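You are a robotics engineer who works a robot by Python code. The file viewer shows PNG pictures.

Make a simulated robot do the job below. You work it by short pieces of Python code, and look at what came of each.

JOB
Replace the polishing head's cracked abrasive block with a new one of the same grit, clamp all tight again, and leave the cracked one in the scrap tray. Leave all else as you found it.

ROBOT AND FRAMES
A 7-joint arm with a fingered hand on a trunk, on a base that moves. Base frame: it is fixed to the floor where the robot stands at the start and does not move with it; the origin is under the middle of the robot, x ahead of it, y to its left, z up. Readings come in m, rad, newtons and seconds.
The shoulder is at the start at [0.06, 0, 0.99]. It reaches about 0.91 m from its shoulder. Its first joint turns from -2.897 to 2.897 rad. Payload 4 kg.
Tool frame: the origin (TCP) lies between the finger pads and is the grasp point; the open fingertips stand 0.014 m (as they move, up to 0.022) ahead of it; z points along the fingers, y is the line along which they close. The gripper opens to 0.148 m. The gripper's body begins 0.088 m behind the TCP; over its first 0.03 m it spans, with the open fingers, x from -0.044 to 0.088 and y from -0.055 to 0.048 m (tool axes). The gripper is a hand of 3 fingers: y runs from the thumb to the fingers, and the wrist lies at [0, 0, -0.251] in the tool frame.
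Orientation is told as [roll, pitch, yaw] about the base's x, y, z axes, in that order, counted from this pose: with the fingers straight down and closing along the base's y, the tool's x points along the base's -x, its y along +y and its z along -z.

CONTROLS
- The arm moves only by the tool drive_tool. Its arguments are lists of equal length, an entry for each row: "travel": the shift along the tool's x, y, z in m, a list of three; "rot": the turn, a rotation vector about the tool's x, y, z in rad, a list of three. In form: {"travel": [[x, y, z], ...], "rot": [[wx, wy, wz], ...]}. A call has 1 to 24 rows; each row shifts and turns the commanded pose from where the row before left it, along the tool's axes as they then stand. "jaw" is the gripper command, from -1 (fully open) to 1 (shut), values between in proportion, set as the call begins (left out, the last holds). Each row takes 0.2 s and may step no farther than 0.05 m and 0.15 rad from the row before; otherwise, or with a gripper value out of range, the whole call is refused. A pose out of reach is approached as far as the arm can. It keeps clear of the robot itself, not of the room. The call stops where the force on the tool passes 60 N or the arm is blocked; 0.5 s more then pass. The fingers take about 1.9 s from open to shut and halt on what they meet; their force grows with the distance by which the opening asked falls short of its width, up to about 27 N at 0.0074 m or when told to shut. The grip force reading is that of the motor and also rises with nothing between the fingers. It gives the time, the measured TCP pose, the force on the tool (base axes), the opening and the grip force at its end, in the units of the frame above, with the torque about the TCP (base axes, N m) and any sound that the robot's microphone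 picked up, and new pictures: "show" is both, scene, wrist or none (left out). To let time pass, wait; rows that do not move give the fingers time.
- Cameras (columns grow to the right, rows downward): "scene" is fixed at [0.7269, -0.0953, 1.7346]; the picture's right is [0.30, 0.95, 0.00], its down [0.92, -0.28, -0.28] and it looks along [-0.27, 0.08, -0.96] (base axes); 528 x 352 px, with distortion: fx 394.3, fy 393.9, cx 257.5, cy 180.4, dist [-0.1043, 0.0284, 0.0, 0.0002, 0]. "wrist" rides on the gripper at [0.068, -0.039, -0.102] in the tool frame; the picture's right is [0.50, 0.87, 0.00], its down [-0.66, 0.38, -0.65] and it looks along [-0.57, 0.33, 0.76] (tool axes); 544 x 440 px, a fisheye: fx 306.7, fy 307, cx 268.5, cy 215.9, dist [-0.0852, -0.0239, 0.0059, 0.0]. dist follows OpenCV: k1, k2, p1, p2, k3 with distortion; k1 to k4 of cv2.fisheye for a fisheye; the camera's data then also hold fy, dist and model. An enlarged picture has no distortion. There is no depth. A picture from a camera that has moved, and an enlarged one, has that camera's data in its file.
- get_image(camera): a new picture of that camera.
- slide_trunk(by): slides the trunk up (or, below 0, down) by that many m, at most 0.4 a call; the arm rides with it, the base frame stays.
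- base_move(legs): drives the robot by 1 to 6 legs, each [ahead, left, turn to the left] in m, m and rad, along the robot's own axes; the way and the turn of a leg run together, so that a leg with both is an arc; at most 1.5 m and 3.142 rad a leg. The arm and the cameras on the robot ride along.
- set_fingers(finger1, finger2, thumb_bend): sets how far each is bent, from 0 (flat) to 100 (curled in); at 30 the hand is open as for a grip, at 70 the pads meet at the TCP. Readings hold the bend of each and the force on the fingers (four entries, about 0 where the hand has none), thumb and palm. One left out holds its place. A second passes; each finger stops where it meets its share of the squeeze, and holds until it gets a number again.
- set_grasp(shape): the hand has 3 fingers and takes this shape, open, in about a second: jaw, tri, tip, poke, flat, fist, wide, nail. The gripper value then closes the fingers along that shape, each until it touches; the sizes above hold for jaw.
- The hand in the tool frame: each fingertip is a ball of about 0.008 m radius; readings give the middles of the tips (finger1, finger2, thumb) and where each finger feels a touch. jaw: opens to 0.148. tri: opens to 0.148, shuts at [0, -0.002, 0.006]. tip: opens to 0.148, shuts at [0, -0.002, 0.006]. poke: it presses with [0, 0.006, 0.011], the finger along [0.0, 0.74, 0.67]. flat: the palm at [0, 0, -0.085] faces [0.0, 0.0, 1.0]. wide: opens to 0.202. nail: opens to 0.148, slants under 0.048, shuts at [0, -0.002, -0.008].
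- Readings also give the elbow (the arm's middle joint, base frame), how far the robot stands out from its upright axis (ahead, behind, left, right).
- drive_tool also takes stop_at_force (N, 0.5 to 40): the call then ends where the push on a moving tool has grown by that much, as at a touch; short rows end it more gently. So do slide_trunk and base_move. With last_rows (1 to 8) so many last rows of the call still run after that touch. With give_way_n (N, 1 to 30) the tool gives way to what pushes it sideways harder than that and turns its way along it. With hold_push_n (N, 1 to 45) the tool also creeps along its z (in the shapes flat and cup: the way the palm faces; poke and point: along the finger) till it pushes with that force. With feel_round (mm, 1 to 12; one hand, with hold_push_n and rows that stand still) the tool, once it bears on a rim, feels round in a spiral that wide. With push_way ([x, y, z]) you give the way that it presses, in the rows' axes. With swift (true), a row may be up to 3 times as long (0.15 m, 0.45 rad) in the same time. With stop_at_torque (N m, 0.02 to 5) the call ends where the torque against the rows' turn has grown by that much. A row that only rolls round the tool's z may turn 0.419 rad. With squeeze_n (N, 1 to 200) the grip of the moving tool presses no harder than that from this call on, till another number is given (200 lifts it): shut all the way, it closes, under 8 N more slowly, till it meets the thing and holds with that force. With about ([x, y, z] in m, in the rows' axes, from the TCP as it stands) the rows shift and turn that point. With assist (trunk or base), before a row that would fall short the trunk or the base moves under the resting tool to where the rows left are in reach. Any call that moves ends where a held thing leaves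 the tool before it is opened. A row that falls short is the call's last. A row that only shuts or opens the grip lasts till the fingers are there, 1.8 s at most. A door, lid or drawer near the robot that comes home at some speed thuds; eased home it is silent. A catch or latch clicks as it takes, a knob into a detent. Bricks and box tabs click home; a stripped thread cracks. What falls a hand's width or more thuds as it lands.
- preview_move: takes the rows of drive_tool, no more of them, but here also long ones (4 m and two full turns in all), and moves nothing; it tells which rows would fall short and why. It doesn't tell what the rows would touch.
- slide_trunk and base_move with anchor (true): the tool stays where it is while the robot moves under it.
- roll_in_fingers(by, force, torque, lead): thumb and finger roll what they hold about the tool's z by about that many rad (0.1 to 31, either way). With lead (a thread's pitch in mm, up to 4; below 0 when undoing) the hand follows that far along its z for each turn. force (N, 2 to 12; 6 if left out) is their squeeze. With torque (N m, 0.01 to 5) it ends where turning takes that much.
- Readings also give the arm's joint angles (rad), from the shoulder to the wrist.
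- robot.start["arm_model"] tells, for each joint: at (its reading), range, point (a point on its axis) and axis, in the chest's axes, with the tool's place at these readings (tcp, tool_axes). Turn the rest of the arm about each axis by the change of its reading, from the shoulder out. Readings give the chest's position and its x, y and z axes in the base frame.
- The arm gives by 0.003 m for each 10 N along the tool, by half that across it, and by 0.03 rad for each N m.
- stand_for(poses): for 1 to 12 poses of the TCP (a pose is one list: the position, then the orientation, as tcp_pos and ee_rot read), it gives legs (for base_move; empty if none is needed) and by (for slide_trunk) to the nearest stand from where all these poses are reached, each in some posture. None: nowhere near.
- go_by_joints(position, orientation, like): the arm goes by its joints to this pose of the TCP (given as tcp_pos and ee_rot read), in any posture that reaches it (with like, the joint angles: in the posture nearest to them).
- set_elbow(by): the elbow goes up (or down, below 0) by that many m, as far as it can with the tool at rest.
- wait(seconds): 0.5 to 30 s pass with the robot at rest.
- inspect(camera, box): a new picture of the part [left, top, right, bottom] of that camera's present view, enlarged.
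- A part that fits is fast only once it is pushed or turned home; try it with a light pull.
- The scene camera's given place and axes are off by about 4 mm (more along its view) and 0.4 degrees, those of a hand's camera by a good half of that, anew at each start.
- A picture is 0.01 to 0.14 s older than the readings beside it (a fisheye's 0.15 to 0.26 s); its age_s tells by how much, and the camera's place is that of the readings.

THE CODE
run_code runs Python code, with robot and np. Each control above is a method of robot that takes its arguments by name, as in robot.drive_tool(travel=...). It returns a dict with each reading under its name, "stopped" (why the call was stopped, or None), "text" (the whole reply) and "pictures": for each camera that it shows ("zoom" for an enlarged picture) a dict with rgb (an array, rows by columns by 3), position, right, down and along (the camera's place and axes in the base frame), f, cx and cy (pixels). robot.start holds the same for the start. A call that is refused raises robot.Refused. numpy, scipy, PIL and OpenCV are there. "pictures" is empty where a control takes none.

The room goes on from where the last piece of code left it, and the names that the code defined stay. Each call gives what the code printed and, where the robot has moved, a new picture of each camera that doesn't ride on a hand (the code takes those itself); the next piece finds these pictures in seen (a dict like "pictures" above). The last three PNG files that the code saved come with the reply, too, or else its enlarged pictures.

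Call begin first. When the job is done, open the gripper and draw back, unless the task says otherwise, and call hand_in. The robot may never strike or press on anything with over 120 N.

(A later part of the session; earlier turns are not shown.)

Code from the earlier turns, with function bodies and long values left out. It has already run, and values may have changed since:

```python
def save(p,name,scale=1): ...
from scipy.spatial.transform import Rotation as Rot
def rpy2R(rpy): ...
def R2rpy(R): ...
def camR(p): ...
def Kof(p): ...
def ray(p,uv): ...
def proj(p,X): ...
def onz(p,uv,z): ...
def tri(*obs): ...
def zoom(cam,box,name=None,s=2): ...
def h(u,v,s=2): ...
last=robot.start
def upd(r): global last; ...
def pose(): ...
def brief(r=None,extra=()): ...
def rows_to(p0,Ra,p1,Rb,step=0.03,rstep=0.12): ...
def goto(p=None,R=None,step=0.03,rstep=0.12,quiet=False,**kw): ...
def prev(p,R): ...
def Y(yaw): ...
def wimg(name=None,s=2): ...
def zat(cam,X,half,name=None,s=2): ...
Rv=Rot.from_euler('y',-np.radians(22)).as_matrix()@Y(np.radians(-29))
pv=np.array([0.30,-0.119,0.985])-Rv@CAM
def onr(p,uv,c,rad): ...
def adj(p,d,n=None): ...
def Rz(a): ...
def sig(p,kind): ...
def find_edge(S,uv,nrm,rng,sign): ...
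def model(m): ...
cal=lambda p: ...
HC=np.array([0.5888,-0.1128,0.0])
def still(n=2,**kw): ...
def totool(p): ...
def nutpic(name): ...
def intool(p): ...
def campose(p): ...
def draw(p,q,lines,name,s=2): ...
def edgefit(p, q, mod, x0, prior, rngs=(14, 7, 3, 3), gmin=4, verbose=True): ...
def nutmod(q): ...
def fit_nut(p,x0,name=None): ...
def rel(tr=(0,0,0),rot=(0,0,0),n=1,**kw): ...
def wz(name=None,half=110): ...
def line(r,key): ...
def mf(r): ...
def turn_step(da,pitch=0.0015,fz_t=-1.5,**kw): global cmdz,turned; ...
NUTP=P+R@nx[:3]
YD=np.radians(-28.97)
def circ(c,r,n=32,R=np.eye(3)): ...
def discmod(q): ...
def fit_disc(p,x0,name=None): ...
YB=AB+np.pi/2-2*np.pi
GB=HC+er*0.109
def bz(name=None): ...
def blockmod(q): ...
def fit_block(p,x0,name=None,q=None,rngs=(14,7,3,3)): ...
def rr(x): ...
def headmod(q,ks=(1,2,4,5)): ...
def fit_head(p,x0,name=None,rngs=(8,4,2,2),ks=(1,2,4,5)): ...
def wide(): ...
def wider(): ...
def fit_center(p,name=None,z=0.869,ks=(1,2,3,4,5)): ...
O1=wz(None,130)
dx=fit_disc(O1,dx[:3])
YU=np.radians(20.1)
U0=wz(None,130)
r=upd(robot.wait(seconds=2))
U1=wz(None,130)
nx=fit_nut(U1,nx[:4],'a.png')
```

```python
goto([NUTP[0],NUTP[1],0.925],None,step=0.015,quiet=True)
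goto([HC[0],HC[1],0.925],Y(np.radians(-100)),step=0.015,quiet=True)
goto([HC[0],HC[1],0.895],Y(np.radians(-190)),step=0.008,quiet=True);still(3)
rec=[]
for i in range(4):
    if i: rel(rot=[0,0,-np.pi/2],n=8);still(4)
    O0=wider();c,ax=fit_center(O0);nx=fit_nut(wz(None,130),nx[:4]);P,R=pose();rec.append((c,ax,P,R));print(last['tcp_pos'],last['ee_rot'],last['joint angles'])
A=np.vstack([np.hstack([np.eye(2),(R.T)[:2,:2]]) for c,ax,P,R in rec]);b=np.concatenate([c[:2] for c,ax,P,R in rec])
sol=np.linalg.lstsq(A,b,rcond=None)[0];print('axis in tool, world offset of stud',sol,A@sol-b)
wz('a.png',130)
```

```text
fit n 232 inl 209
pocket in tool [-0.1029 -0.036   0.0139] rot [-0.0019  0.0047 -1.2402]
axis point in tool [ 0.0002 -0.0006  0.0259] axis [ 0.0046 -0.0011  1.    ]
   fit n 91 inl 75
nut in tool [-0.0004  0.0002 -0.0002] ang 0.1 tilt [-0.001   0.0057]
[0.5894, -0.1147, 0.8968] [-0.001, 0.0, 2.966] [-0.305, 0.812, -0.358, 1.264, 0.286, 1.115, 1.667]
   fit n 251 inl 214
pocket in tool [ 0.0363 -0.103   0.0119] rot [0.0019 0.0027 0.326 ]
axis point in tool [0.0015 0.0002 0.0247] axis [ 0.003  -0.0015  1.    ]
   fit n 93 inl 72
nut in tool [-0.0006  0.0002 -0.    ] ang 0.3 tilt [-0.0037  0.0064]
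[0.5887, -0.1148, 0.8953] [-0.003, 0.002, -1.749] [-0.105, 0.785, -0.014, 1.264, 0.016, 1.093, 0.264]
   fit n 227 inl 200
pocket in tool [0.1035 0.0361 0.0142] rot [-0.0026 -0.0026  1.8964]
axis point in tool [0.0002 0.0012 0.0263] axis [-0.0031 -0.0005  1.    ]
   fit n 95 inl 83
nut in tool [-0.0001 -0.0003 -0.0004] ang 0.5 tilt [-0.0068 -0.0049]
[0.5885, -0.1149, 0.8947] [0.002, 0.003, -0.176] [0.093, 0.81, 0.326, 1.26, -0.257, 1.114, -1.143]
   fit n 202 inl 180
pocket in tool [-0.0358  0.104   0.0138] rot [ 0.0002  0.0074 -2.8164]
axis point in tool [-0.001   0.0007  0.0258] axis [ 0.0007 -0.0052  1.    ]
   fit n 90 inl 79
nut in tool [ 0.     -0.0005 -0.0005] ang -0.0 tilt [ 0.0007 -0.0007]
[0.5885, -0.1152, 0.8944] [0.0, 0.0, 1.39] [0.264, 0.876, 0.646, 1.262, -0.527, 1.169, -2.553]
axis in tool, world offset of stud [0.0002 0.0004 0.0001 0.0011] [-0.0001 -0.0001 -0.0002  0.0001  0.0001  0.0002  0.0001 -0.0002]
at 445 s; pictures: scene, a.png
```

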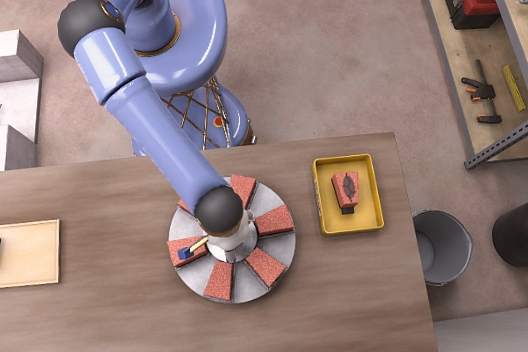

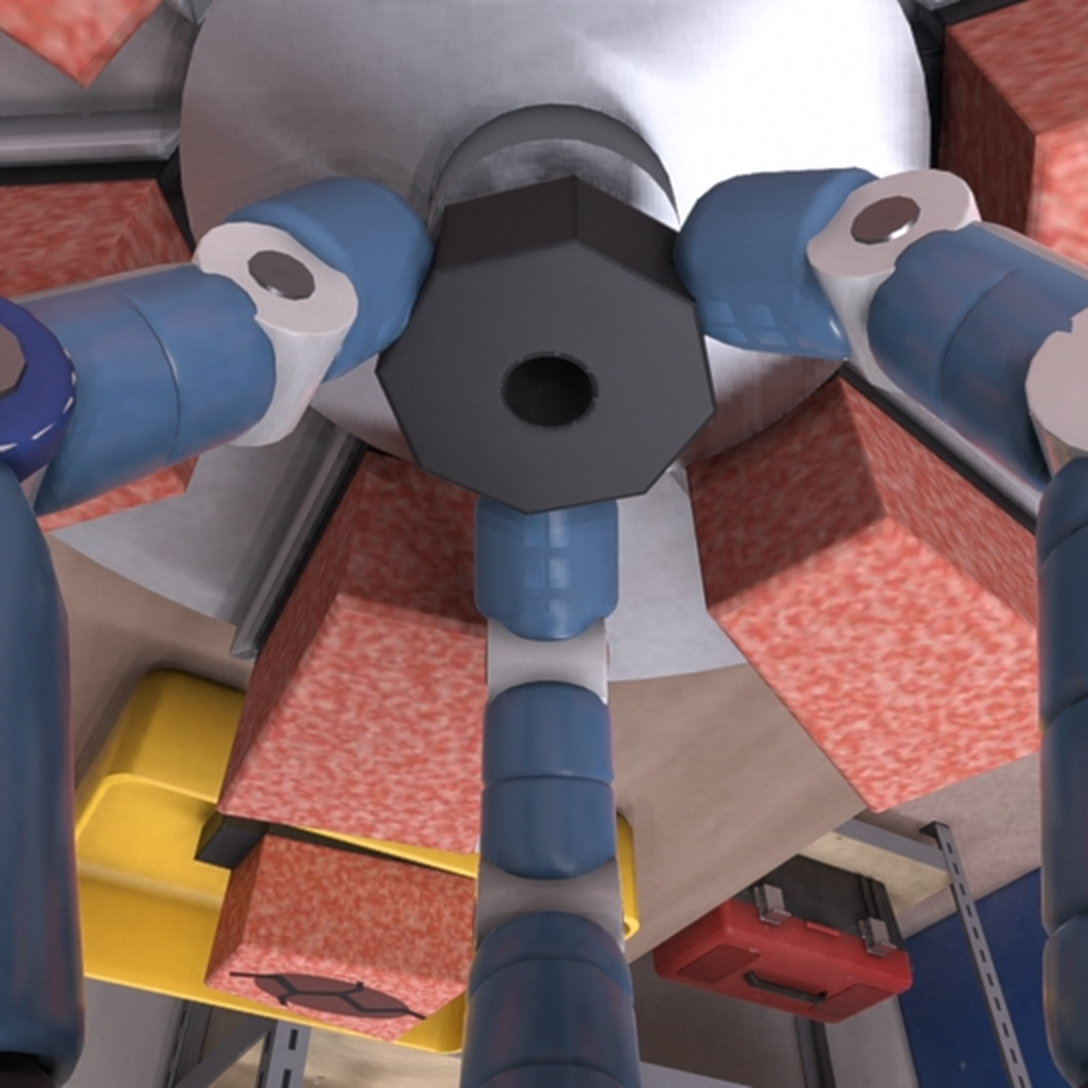

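```python
rel([-0.001,0.001,0.005],n=2);still(3)
c,ax=fit_center(wider());nx=fit_nut(wz(None,130),nx[:4])
d=c-nx[:3];print('d',d)
r=rel([d[0],d[1],0]) if np.linalg.norm(d[:2])>0.0004 else None
r=rel([0,0,0.012],n=12,stop_at_force=3);brief(r);r=still(3);print(mf(r),r['moment'])
c,ax=fit_center(wider());U2=wz('a.png',130);nx=fit_nut(U2,nx[:4]);print('nut top z',0.869+c[2]-nx[2])
```

```text
fit n 204 inl 164
pocket in tool [-0.0355  0.1037  0.0087] rot [ 0.0008  0.005  -2.816 ]
axis point in tool [-0.0006  0.0004  0.0209] axis [ 0.     -0.0036  1.    ]
   fit n 90 inl 80
nut in tool [-0.0001 -0.0004 -0.0005] ang 0.9 tilt [-0.0002 -0.0054]
d [-0.0005  0.0008  0.0214]
{'stopped': "stopped in row 8: the force on the tool changed by as much as was asked; the commanded pose now lies on the row's line, as far along as the tool got", 't': 449.4, 'tcp_pos': [0.5878, -0.1133, 0.8852], 'ee_rot': [0.0, 0.002, 1.39], 'contact_force': [0.0, -0.1, -1.6], 'moment': [-0.01, 0.01, -0.02], 'width': 0.0364, 'finger_force': 12.3}
   > touch: [[0.0177, 0.0081, 0.0059], [-0.0184, 0.0076, 0.0049], [0.0, -0.021, 0.0056]]
   > joints allow a turn about the tool's z of: [6.283, -0.524]
   > stopped in row 8: the force on the tool changed by as much as was asked; the commanded pose now lies on the row's line, as far along as the tool got
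[ 0.02  0.14 -2.3 ] [0.0, 0.02, 0.0]
   fit n 182 inl 149
pocket in tool [-0.0344  0.1027  0.0022] rot [ 0.0016  0.0083 -2.8162]
axis point in tool [ 0.0005 -0.0007  0.0141] axis [-0.0002 -0.0059  1.    ]
   fit n 97 inl 88
nut in tool [-0.0002 -0.0002 -0.    ] ang 0.6 tilt [ 0.0046 -0.0009]
nut top z 0.8831022105933561
at 450 s; pictures: scene, a.png
```

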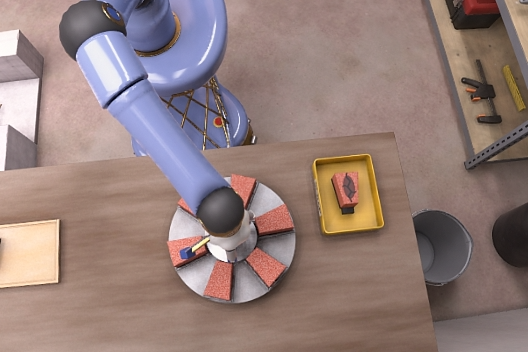

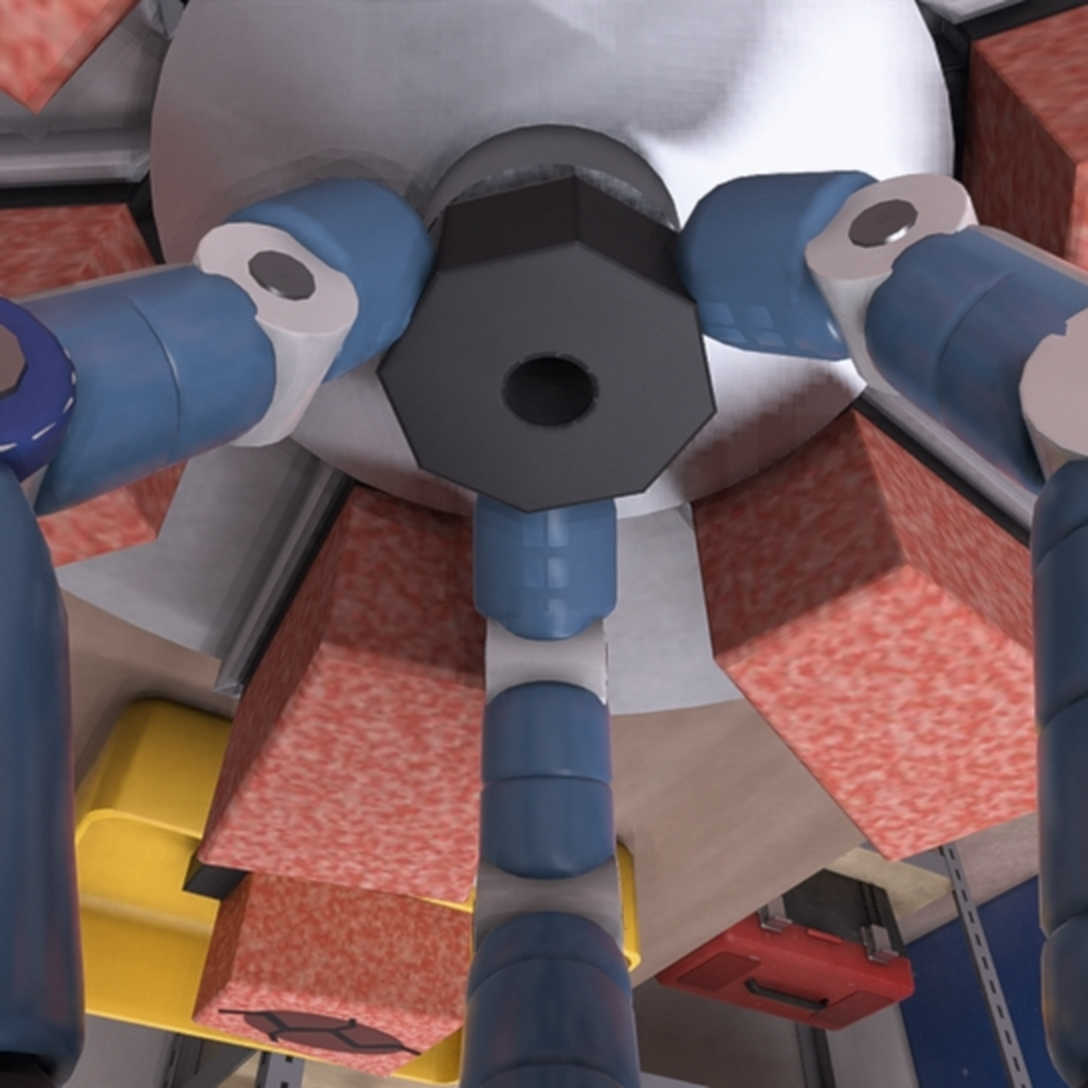

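```python
turned=0;cmdz=0
rel([0,0,0.001]);r=still(4);print(mf(r))
while last['joint angles'][6]<2.3:
    r=turn_step(-0.6,fz_t=1.5,stop_at_torque=0.4)
    if np.abs(mf(r)).max()>9 or abs(r['moment'][2])>0.25: break
c,ax=fit_center(wider());U2=wz('a.png',130);nx=fit_nut(U2,nx[:4]);print('nut top z',0.869+c[2]-nx[2])
```

```text
[-0.74 -0.09 -0.1 ]
-0.6 [0.5885, -0.1118, 0.8829] cz -0.0005 F [0.89 1.92 3.05] Mz 0.09 0.03 0.0366 j7 -2.002 None []
-1.2 [0.5887, -0.1116, 0.8828] cz -0.0003 F [3.53 1.97 0.37] Mz 0.03 0.02 0.0371 j7 -1.466 None []
-1.8 [0.59, -0.1121, 0.8823] cz -0.0007 F [ 3.61 -0.53  1.08] Mz 0.05 0.0 0.037 j7 -0.934 None []
-2.4 [0.5894, -0.1127, 0.8833] cz -0.0009 F [ 4.73 -0.84  2.28] Mz 0.0 0.03 0.0376 j7 -0.401 None []
-3.0 [0.5893, -0.1131, 0.8833] cz -0.0009 F [ 2.41 -1.22  0.54] Mz 0.07 0.06 0.0377 j7 0.129 None []
-3.6 [0.5908, -0.1133, 0.8821] cz -0.0012 F [-0.2  -1.7   3.24] Mz 0.02 0.02 0.0377 j7 0.661 None []
-4.2 [0.5886, -0.1135, 0.8826] cz -0.0010 F [ 1.74 -3.31  0.86] Mz 0.03 0.05 0.0378 j7 1.194 None []
-4.8 [0.5882, -0.1134, 0.8823] cz -0.0013 F [-1.95 -2.63  2.47] Mz 0.05 0.06 0.0377 j7 1.735 None []
-5.4 [0.5877, -0.113, 0.882] cz -0.0012 F [-1.33 -2.39  0.38] Mz 0.05 0.03 0.0376 j7 2.271 None []
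-6.0 [0.5875, -0.1128, 0.8816] cz -0.0016 F [-0.16  0.5   2.47] Mz 0.04 0.03 0.038 j7 2.806 None []
   fit n 203 inl 159
pocket in tool [-0.0629  0.0886 -0.0003] rot [-0.0022  0.0044 -2.5256]
axis point in tool [ 0.0001 -0.0004  0.0118] axis [ 0.0026 -0.0027  1.    ]
   fit n 98 inl 89
nut in tool [-0.0004  0.0003 -0.0009] ang 0.3 tilt [0.0096 0.0037]
nut top z 0.8816777290108123
at 472 s; pictures: scene, a.png
```

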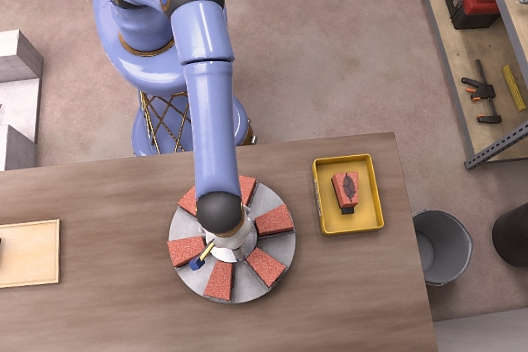

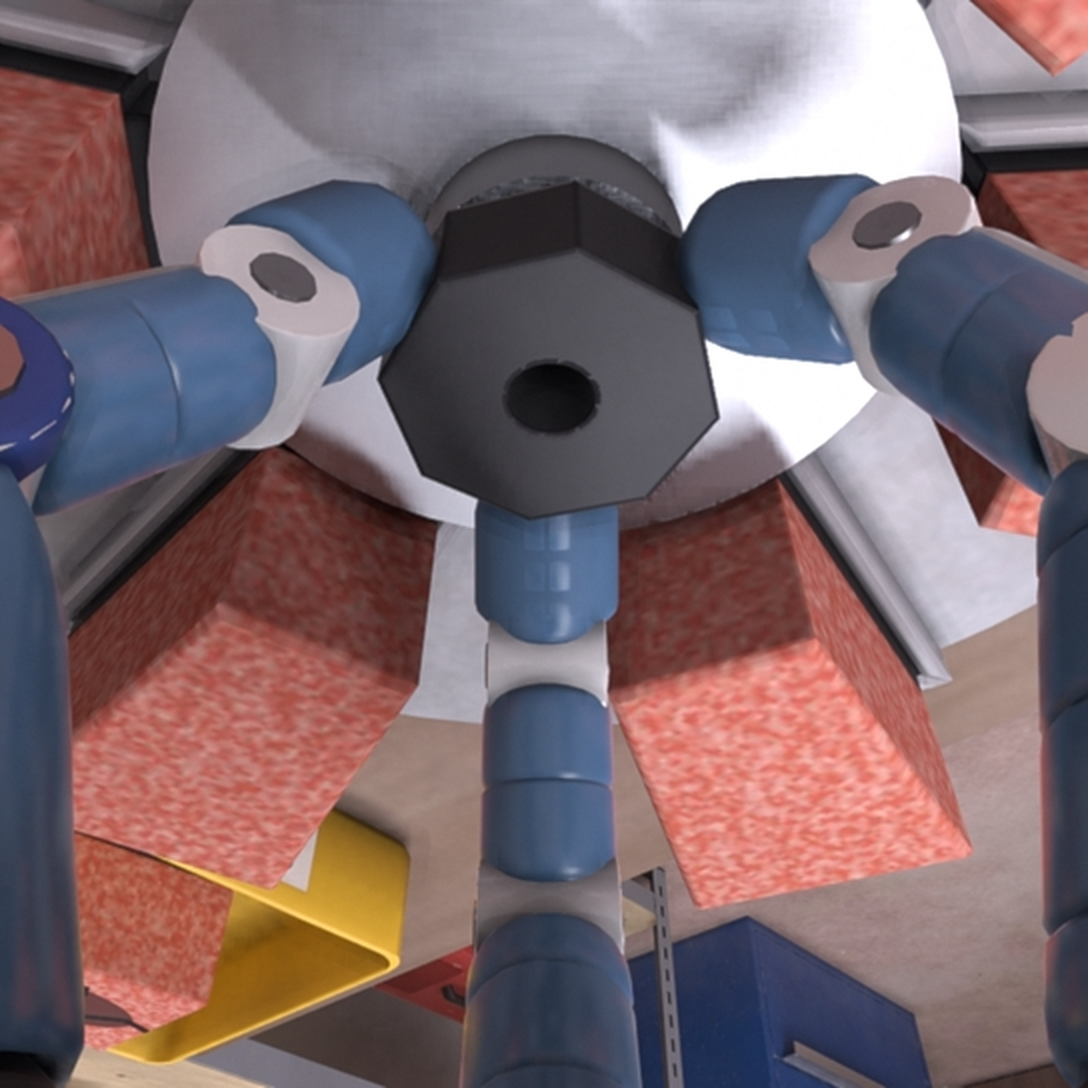

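```python
def regrip(k=7,sq=12):
    global nx
    still(1,jaw=0.3);rel(rot=[0,0,-k*np.pi/4],n=int(np.ceil(k*np.pi/4/0.3)));still(3)
    nx=fit_nut(wz(None,130),[0,0,-0.001,0])
    if np.abs(nx[:3]).max()>0.004: raise Exception('off')
    rel([nx[0]+0.0001,nx[1]-0.0004,nx[2]+0.0012],rot=[0,0,float(np.clip(nx[3],-.14,.14))])
    r=still(5,jaw=1,squeeze_n=sq);r=still(3);print('regrip',mf(r),r['width'],r['finger forces'],r['joint angles'][6])
def stroke():
    while last['joint angles'][6]<2.3:
        r=turn_step(-0.6,fz_t=1.0,stop_at_torque=0.3)
        if np.abs(mf(r)).max()>9 or abs(r['moment'][2])>0.2 or r.get('stopped'): return True
    return False
def height(name=None):
    global nx
    c,ax=fit_center(wider());U2=wz(name,130);nx=fit_nut(U2,nx[:4]);print('nut top z',0.869+c[2]-nx[2])
for i in range(2):
    regrip();t=stroke();height('a.png')
    if t: break
```

```text
fit n 103 inl 93
nut in tool [-0.0006  0.0014 -0.0012] ang 0.2 tilt [0.0083 0.0001]
regrip [0.27 0.04 0.01] 0.0351 [10.0, 10.4, 0.0, 0.1, 12.0, 0.0] -2.094
-6.6 [0.5889, -0.112, 0.8803] cz -0.0019 F [ 2.91  0.06 -0.14] Mz 0.06 0.04 0.0351 j7 -1.552 None []
-7.2 [0.5894, -0.1124, 0.88] cz -0.0023 F [3.18 1.45 0.13] Mz 0.07 0.04 0.035 j7 -1.018 None []
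-7.8 [0.5898, -0.1133, 0.8802] cz -0.0026 F [ 2.59 -1.26  0.53] Mz 0.03 0.08 0.035 j7 -0.485 None []
-8.4 [0.5896, -0.1127, 0.88] cz -0.0029 F [ 1.52 -2.43  0.44] Mz 0.05 0.04 0.035 j7 0.047 None []
-9.0 [0.5899, -0.1145, 0.879] cz -0.0031 F [-1.28 -2.71  0.46] Mz 0.06 0.06 0.0362 j7 0.578 None []
-9.6 [0.5892, -0.1148, 0.8794] cz -0.0034 F [-0.79 -3.01  0.45] Mz 0.04 0.05 0.0367 j7 1.11 None []
-10.2 [0.589, -0.1141, 0.8783] cz -0.0036 F [-4.05 -3.56  2.72] Mz 0.03 0.02 0.0369 j7 1.646 None []
-10.8 [0.5877, -0.1134, 0.8789] cz -0.0034 F [-2.82 -0.23  0.3 ] Mz 0.03 0.06 0.0375 j7 2.178 None []
-11.4 [0.587, -0.1132, 0.8786] cz -0.0037 F [-2.77  1.86  0.58] Mz 0.05 0.03 0.0372 j7 2.716 None []
   fit n 182 inl 157
pocket in tool [-0.0706  0.0819 -0.0026] rot [-0.0084  0.0131 -2.4297]
axis point in tool [ 0.0007 -0.0008  0.0087] axis [ 0.0096 -0.0072  0.9999]
   fit n 96 inl 79
nut in tool [-0.0002 -0.0001 -0.0024] ang -1.0 tilt [0.0106 0.0139]
nut top z 0.8801169248070186
   fit n 99 inl 77
nut in tool [-0.0015  0.001  -0.0034] ang -0.4 tilt [0.0086 0.0025]
regrip [-1.18 -0.57 -0.3 ] 0.0355 [8.0, 6.0, 0.0, 0.0, 7.5, 0.0] -2.192
-12.0 [0.5883, -0.1121, 0.8797] cz -0.0041 F [-0.12  0.14  0.71] Mz 0.03 0.0 0.0362 j7 -1.653 None []
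-12.6 [0.5888, -0.1123, 0.8795] cz -0.0043 F [0.83 0.55 1.14] Mz 0.02 0.02 0.0362 j7 -1.119 None []
-13.2 [0.5886, -0.1124, 0.8793] cz -0.0044 F [ 2.59 -0.28  0.79] Mz 0.02 0.04 0.0359 j7 -0.581 None []
-13.8 [0.5891, -0.1119, 0.8793] cz -0.0046 F [ 3.02 -1.13  0.17] Mz 0.04 0.05 0.0357 j7 -0.051 None []
-14.4 [0.5892, -0.1122, 0.8791] cz -0.0049 F [ 1.8  -3.43  0.64] Mz 0.03 0.1 0.0357 j7 0.483 None []
-15.0 [0.5888, -0.1133, 0.8798] cz -0.0051 F [-1.71 -4.61  0.52] Mz 0.05 0.06 0.036 j7 1.016 None []
-15.6 [0.5884, -0.1137, 0.8795] cz -0.0054 F [-3.06 -2.81  2.53] Mz 0.03 0.03 0.0359 j7 1.55 None []
-16.2 [0.5892, -0.114, 0.8781] cz -0.0052 F [-4.35 -2.15 -0.25] Mz 0.03 0.06 0.0359 j7 2.084 None []
-16.8 [0.5873, -0.1139, 0.8778] cz -0.0056 F [-3.38 -0.39  2.41] Mz 0.04 0.03 0.0359 j7 2.627 None []
   fit n 191 inl 165
pocket in tool [-0.0793  0.0742 -0.0034] rot [ 0.0014  0.0101 -2.3257]
axis point in tool [ 0.0001 -0.0006  0.0083] axis [ 0.0022 -0.0077  1.    ]
   fit n 91 inl 73
nut in tool [-0.0007  0.0001 -0.0015] ang -1.3 tilt [0.014  0.0059]
nut top z 0.8788611195684192
at 529 s; pictures: scene, a.png
```

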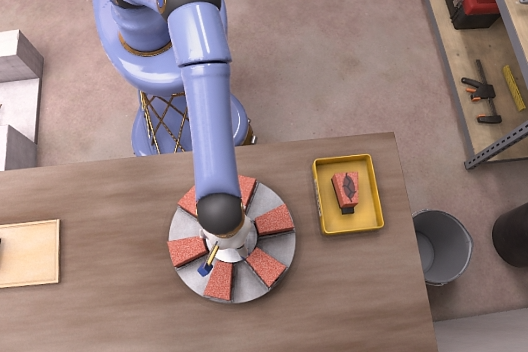

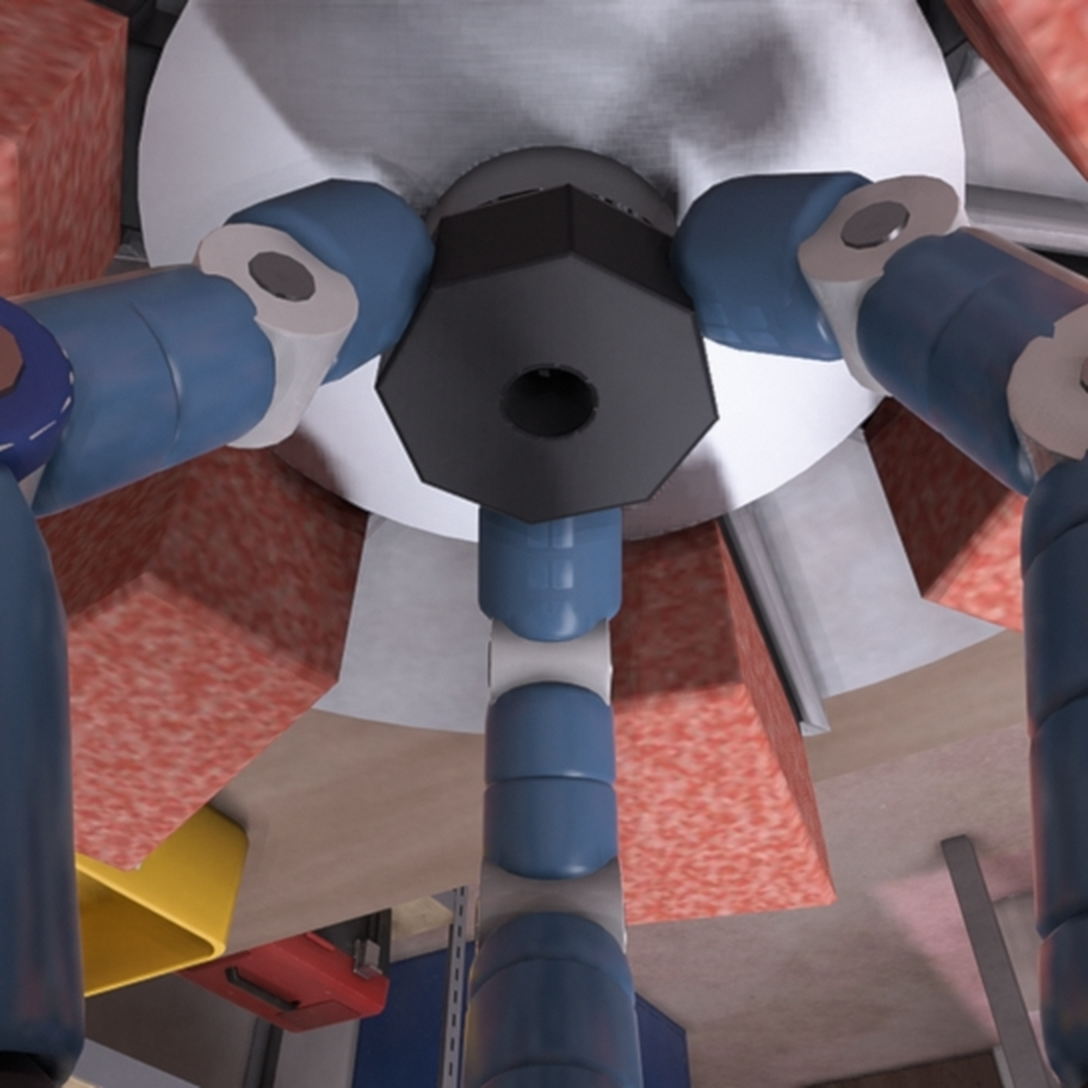

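```python
def turn_step(da,pitch=0.0015,fz_t=1.0,rs=0.1,**kw):
    global turned,cmdz
    f=mf(last);P,R=pose();y0=last['ee_rot'][2]
    d=np.array([f[0]/9000,f[1]/9000,(f[2]-fz_t)/6000]);d=np.clip(d,-0.0008,0.0008);d[2]+=pitch*da/(2*np.pi)
    n=max(1,int(np.ceil(abs(da)/rs)));cmdz+=d[2]
    T,W=rows_to(np.zeros(3),R,d,R@Rz(-da),1,abs(da)/n+1e-9)
    r=upd(robot.drive_tool(travel=T,rot=W,**kw));m=r['moment'];st=r['stopped'];snd=[l for l in r['text'].split('\n') if ':' not in l or 'sound' in l or 'hear' in l]
    r=still(4);turned+=(r['ee_rot'][2]-y0+np.pi)%(2*np.pi)-np.pi
    print(round(turned,2),r['tcp_pos'],'F',mf(r),'Mz',m[2],r['moment'][2],r['width'],'j7',r['joint angles'][6],st,snd)
    r['stopped']=st;return r
def stroke():
    while last['joint angles'][6]<2.3:
        r=turn_step(-0.5,stop_at_torque=0.25)
        if np.abs(mf(r)).max()>10 or abs(r['moment'][2])>0.2 or r.get('stopped'): return True
    return False
for i in range(2):
    regrip(sq=22);t=stroke();height('a.png')
    if t: break
```

```text
fit n 99 inl 80
nut in tool [-0.0008  0.0013 -0.0021] ang -0.9 tilt [-0.0003 -0.0009]
regrip [ 0.54 -0.83 -0.18] 0.0349 [13.9, 12.8, 0.1, 0.1, 15.9, 0.0] -2.285
-17.3 [0.5885, -0.1129, 0.879] F [-0.06  2.72 -0.07] Mz 0.01 0.04 0.035 j7 -1.838 None []
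-17.8 [0.5895, -0.1121, 0.8778] F [2.77 0.4  0.13] Mz 0.08 0.05 0.0349 j7 -1.395 None []
-18.3 [0.59, -0.1126, 0.8776] F [3.78 2.03 0.73] Mz 0.04 0.02 0.0352 j7 -0.955 None []
-18.8 [0.5897, -0.1121, 0.8779] F [ 3.34 -0.75  0.83] Mz 0.06 0.04 0.0352 j7 -0.51 None []
-19.3 [0.5894, -0.1133, 0.8756] F [ 2.84 -0.14  0.6 ] Mz 0.03 0.03 0.0355 j7 -0.068 None []
-19.8 [0.5894, -0.1137, 0.8757] F [ 1.12 -4.92  0.12] Mz 0.08 0.05 0.035 j7 0.38 None []
-20.31 [0.5904, -0.1145, 0.877] F [-2.62 -4.32  0.65] Mz 0.04 0.05 0.035 j7 0.824 None []
-20.81 [0.5887, -0.1145, 0.8767] F [-2.57 -4.19  0.39] Mz 0.1 0.05 0.035 j7 1.267 None []
-21.3 [0.5879, -0.1151, 0.8762] F [-3.41 -1.8   0.22] Mz 0.05 0.04 0.035 j7 1.709 None []
-21.8 [0.5883, -0.114, 0.8764] F [-5.09 -1.85 -0.01] Mz 0.03 0.07 0.035 j7 2.154 None []
-22.3 [0.5881, -0.1129, 0.8763] F [-3.78  0.55  2.37] Mz 0.02 0.02 0.0356 j7 2.599 None []
   fit n 173 inl 157
pocket in tool [-0.0806  0.072  -0.0058] rot [-0.0091  0.0019 -2.3068]
axis point in tool [ 0.0003 -0.0011  0.0063] axis [0.0072 0.0015 1.    ]
   fit n 92 inl 81
nut in tool [-0.0005 -0.0005 -0.0023] ang -0.7 tilt [0.0101 0.0103]
nut top z 0.8775577954101837
   fit n 102 inl 83
nut in tool [-0.0017  0.0014 -0.0033] ang -0.4 tilt [ 0.0043 -0.0034]
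regrip [ 0.84  0.4  -0.06] 0.0333 [12.6, 14.3, 0.1, 0.0, 15.8, 0.0] -2.286
-22.79 [0.5893, -0.112, 0.8777] F [-1.19  0.75 -0.02] Mz 0.03 0.05 0.0345 j7 -1.843 None []
-23.29 [0.5892, -0.112, 0.8776] F [ 0.06 -0.15  0.91] Mz 0.04 0.03 0.035 j7 -1.398 None []
-23.79 [0.5898, -0.1121, 0.8775] F [1.21 2.22 0.  ] Mz 0.04 0.01 0.0343 j7 -0.958 None []
-24.29 [0.5901, -0.1122, 0.8762] F [ 3.36 -0.37  0.25] Mz 0.04 0.02 0.0344 j7 -0.508 None []
-24.79 [0.5893, -0.113, 0.8766] F [ 3.05 -0.42  0.54] Mz 0.01 0.02 0.0344 j7 -0.072 None []
-25.29 [0.5908, -0.1149, 0.8762] F [ 1.95 -3.22  0.53] Mz 0.13 0.1 0.0344 j7 0.372 None []
-25.79 [0.5898, -0.1138, 0.8759] F [-1.81 -6.11  0.22] Mz 0.35 0.32 0.0344 j7 0.812 None []
   fit n 206 inl 179
pocket in tool [-0.0311 -0.105  -0.0063] rot [ 0.0014  0.0039 -0.2968]
axis point in tool [ 0.0008 -0.0008  0.0063] axis [ 0.0037 -0.002   1.    ]
   fit n 91 inl 74
nut in tool [-0.0001 -0.0002 -0.0013] ang -4.9 tilt [0.0085 0.0056]
nut top z 0.8765897644656968
at 590 s; pictures: scene, a.png
```

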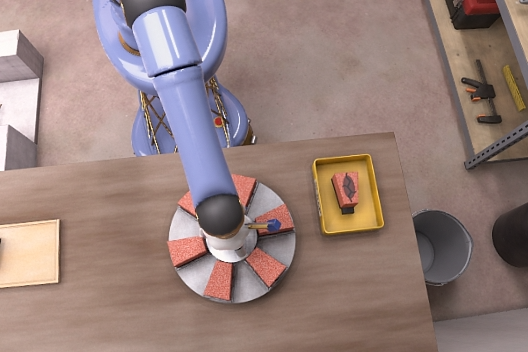

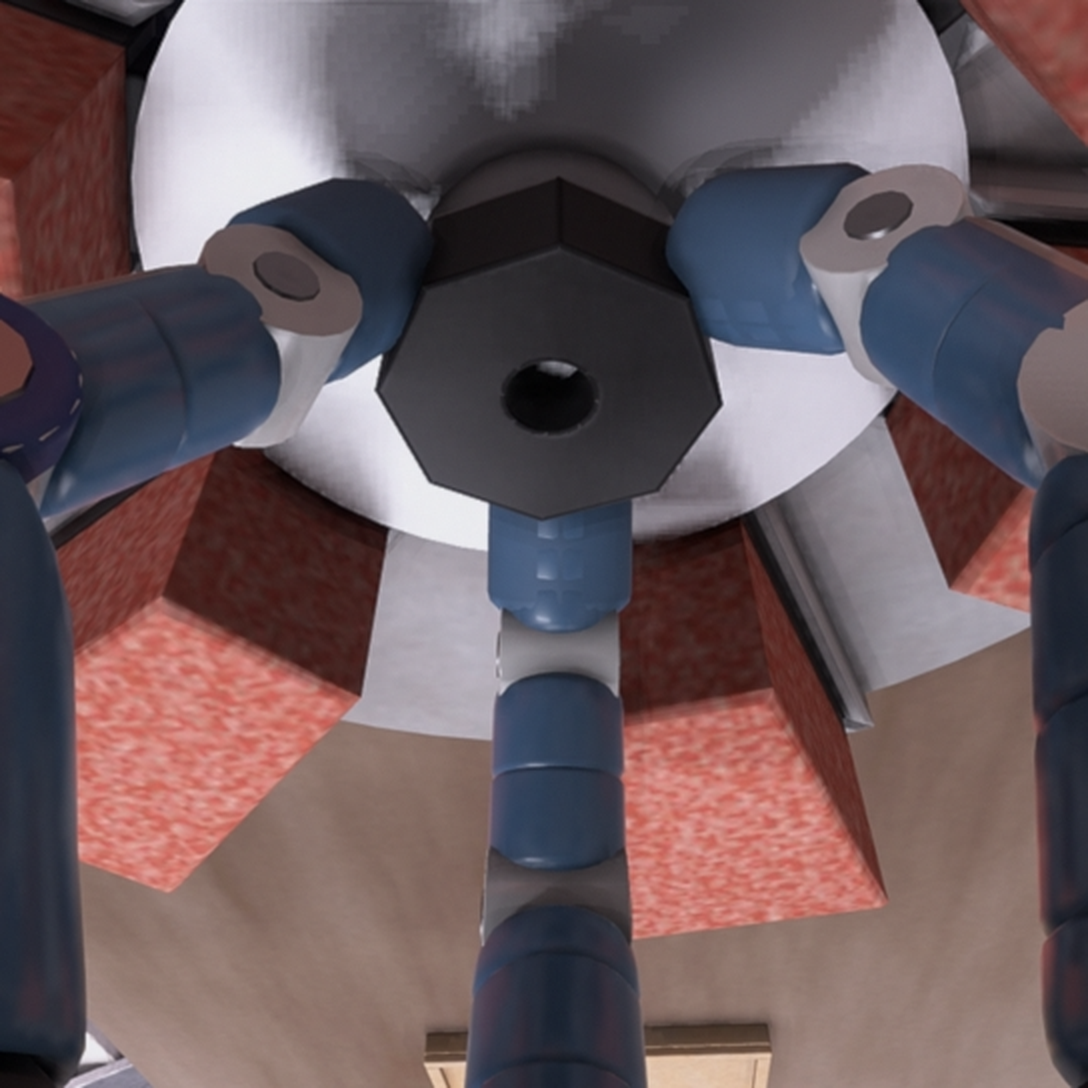

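```python
def nutang():
    global nx
    p=wider();P,R=campose(p);g=np.concatenate([R.T@(GB+[0,0,0.8815]-P),Rot.from_matrix(R.T@Y(YB)).as_rotvec()])
    hx=fit_head(p,g,None,rngs=(10,5,2,2),ks=(1,2,3,4,5));nx=fit_nut(wz(None,130),nx[:4])
    print('   nut angle on head',np.degrees(nx[3]-hx[5])%45)
nutang()
still(3,squeeze_n=200)
for i in range(4):
    r=turn_step(-0.04,stop_at_torque=0.3);ms=[still(1)['moment'][2] for _ in range(3)];print('   Mz',np.mean(ms));nutang();still(3)
    if np.mean(ms)>0.5: break
wz('a.png',130)
```

```text
fit n 210 inl 174
pocket in tool [-0.031  -0.105  -0.0064] rot [ 0.002   0.0037 -0.2964]
   fit n 92 inl 75
nut in tool [-0.0001 -0.0002 -0.0013] ang -4.9 tilt [0.0099 0.0057]
   nut angle on head 12.124091244649653
-25.82 [0.5898, -0.1137, 0.8757] F [-2.   -3.91  0.35] Mz 0.39 0.38 0.0346 j7 0.843 None []
   Mz 0.37333333333333335
   fit n 224 inl 190
pocket in tool [-0.0348 -0.1037 -0.0066] rot [ 0.0023  0.0065 -0.3307]
   fit n 91 inl 74
nut in tool [-0.0003 -0.0001 -0.0016] ang -3.4 tilt [0.0103 0.0083]
   nut angle on head 15.52427025073392
-25.87 [0.5898, -0.1138, 0.8757] F [-1.08 -2.12  0.47] Mz 0.38 0.39 0.0346 j7 0.88 None []
   Mz 0.39666666666666667
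   fit n 237 inl 190
pocket in tool [-0.0393 -0.1022 -0.0061] rot [-0.0018  0.004  -0.3753]
   fit n 91 inl 74
nut in tool [-0.0002 -0.0002 -0.0015] ang -3.8 tilt [0.0046 0.0056]
   nut angle on head 17.742591409094853
-25.9 [0.5897, -0.1138, 0.8757] F [-1.71 -2.3  -0.15] Mz 0.42 0.42 0.0346 j7 0.911 None []
   Mz 0.4066666666666667
   fit n 248 inl 198
pocket in tool [-0.0428 -0.1007 -0.006 ] rot [-0.002   0.0041 -0.409 ]
   fit n 91 inl 74
nut in tool [-0.0002 -0.0002 -0.0015] ang -3.9 tilt [0.0065 0.0082]
   nut angle on head 19.526437351242233
-25.94 [0.5897, -0.1138, 0.8757] F [-1.25 -2.54  0.14] Mz 0.44 0.46 0.0346 j7 0.948 None []
   Mz 0.4333333333333333
   fit n 251 inl 194
pocket in tool [-0.047  -0.0988 -0.0061] rot [-0.0013  0.0052 -0.451 ]
   fit n 90 inl 74
nut in tool [-0.0003 -0.0002 -0.0015] ang -3.8 tilt [0.0048 0.009 ]
   nut angle on head 22.053025818499105
at 602 s; pictures: scene, a.png
```

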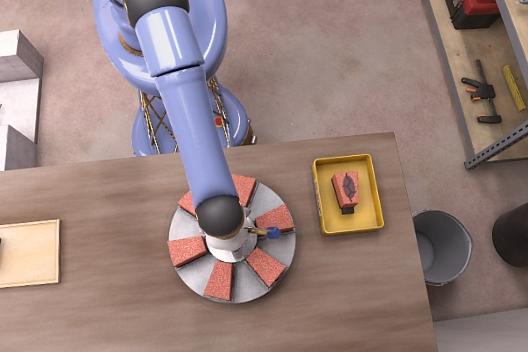

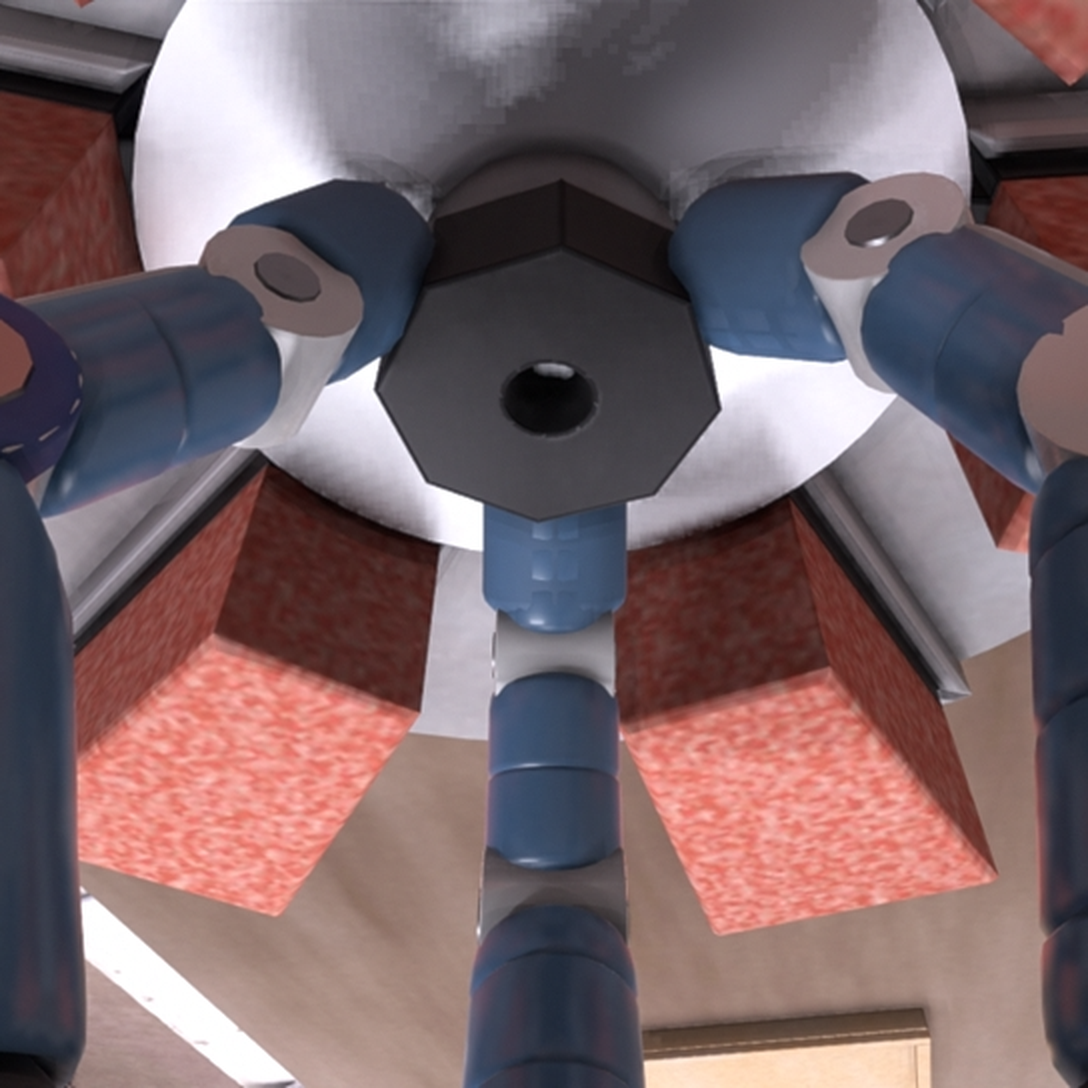

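```python
import io,contextlib
def quiet_ang():
    b=io.StringIO()
    with contextlib.redirect_stdout(b): nutang()
    return b.getvalue().strip().split('\n')[-1]
for i in range(6):
    r=turn_step(0.035,pitch=0);ms=[still(1)['moment'][2] for _ in range(3)];print('   Mz',round(np.mean(ms),3),quiet_ang());still(3)
    if np.mean(ms)<-0.17: break
```

```text
-25.91 [0.5899, -0.1135, 0.8755] F [ 0.01 -2.06  2.75] Mz 0.37 0.32 0.0348 j7 0.923 None []
   Mz 0.317    nut angle on head 22.06933896221506
-25.88 [0.5896, -0.1138, 0.8751] F [ 1.16 -0.48  1.19] Mz 0.22 0.18 0.0347 j7 0.895 None []
   Mz 0.173    nut angle on head 21.825012512631613
-25.84 [0.5899, -0.1137, 0.8751] F [1.64 0.38 1.31] Mz 0.01 -0.07 0.0347 j7 0.866 None []
   Mz -0.05    nut angle on head 21.907837273909944
-25.82 [0.59, -0.1138, 0.875] F [ 3.02 -0.24  1.17] Mz -0.22 -0.31 0.0358 j7 0.846 None []
   Mz -0.357    nut angle on head 21.241643788051867
at 617 s; pictures: scene, 598_zoom.png, 605_zoom.png, 606_zoom.png
```

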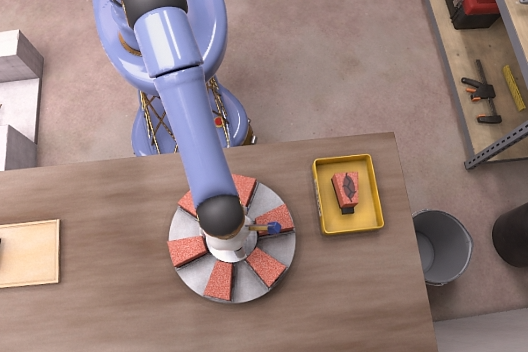

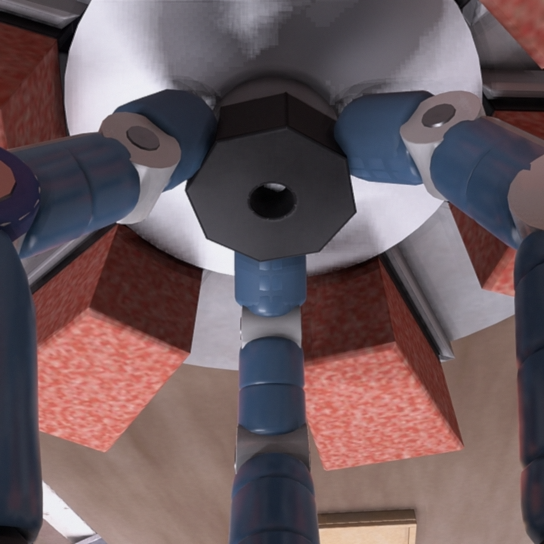

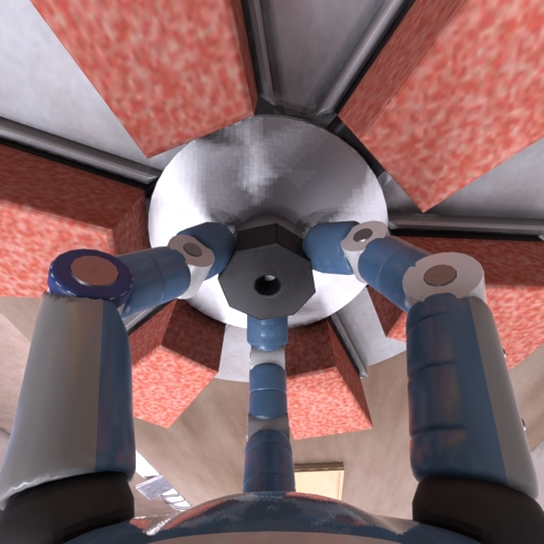

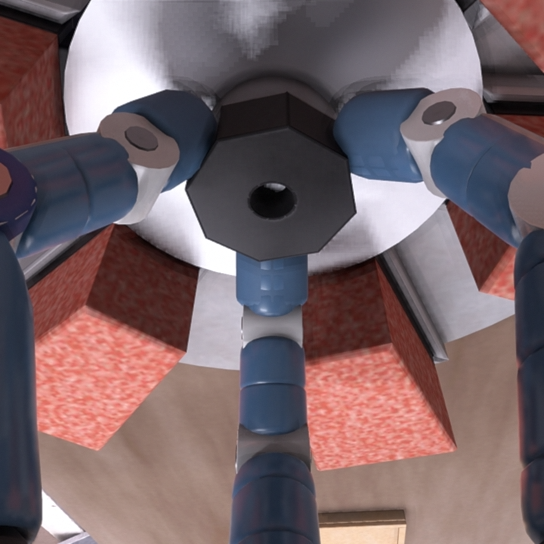

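```python
for i in range(7):
    r=turn_step(-0.04,pitch=0);ms=[still(1)['moment'][2] for _ in range(3)];print('   Mz',round(np.mean(ms),3),quiet_ang());still(3)
    if np.mean(ms)>0.46: break
rel(rot=[0,0,-0.06]);r=still(2);print(r['moment'])
r=still(2,jaw=0.3);still(2);brief();print(quiet_ang())
rel([0,0,-0.04],n=4)
goto([0.44,-0.125,1.0],Y(np.radians(-29)),quiet=True)
upd(robot.set_grasp(shape='jaw'));still(1,jaw=-1)
goto(pv,Rv,quiet=True);still(3)
V1=zat('wrist',[0.587,-0.113,0.86],45,'a.png')
V2=zat('wrist',[0.50,-0.113,0.84],125,'b.png')
V3=zoom('scene',[150,140,400,315],'c.png')
```

```text
-25.85 [0.5897, -0.1161, 0.8753] F [-0.61 -1.44  0.82] Mz -0.27 -0.24 0.0356 j7 0.876 None []
   Mz -0.21    nut angle on head 20.67541270646899
-25.88 [0.5896, -0.1164, 0.8754] F [-0.98 -1.97  0.93] Mz -0.06 -0.07 0.0357 j7 0.899 None []
   Mz -0.043    nut angle on head 20.863325587085168
-25.92 [0.5894, -0.1166, 0.8754] F [-2.42 -3.5   0.61] Mz 0.17 0.18 0.0356 j7 0.932 None []
   Mz 0.217    nut angle on head 21.0617078782327
-25.95 [0.5886, -0.1146, 0.8762] F [-1.81 -1.66  0.43] Mz 0.34 0.39 0.0353 j7 0.96 None []
   Mz 0.41    nut angle on head 21.346801448697057
-25.99 [0.5885, -0.1145, 0.8761] F [-1.04 -0.99  0.39] Mz 0.47 0.48 0.0352 j7 0.991 None []
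   Mz 0.46    nut angle on head 23.872233953982676
-26.04 [0.5886, -0.1139, 0.8761] F [-0.37 -0.59  0.94] Mz 0.43 0.35 0.0352 j7 1.037 None []
   Mz 0.287    nut angle on head 29.60779011730587
-26.08 [0.5887, -0.1141, 0.8761] F [3.73 1.4  1.  ] Mz 0.4 0.24 0.035 j7 1.07 None []
   Mz 0.187    nut angle on head 32.20876994485214
[-0.01, 0.03, 0.02]
{'stopped': None, 't': 644.4, 'tcp_pos': [0.5907, -0.1155, 0.8765], 'ee_rot': [-0.001, -0.003, -2.624], 'contact_force': [-0.3, 0.5, 0.2], 'moment': [0.0, 0.01, 0.0], 'width': 0.051, 'finger_force': 0.0}
   > mean force: [0.04, -0.03, 0.0]
   > joints allow a turn about the tool's z of: [2.269, -4.538]
   nut angle on head 33.01622114299183
at 653 s; pictures: scene, a.png, b.png, c.png
```

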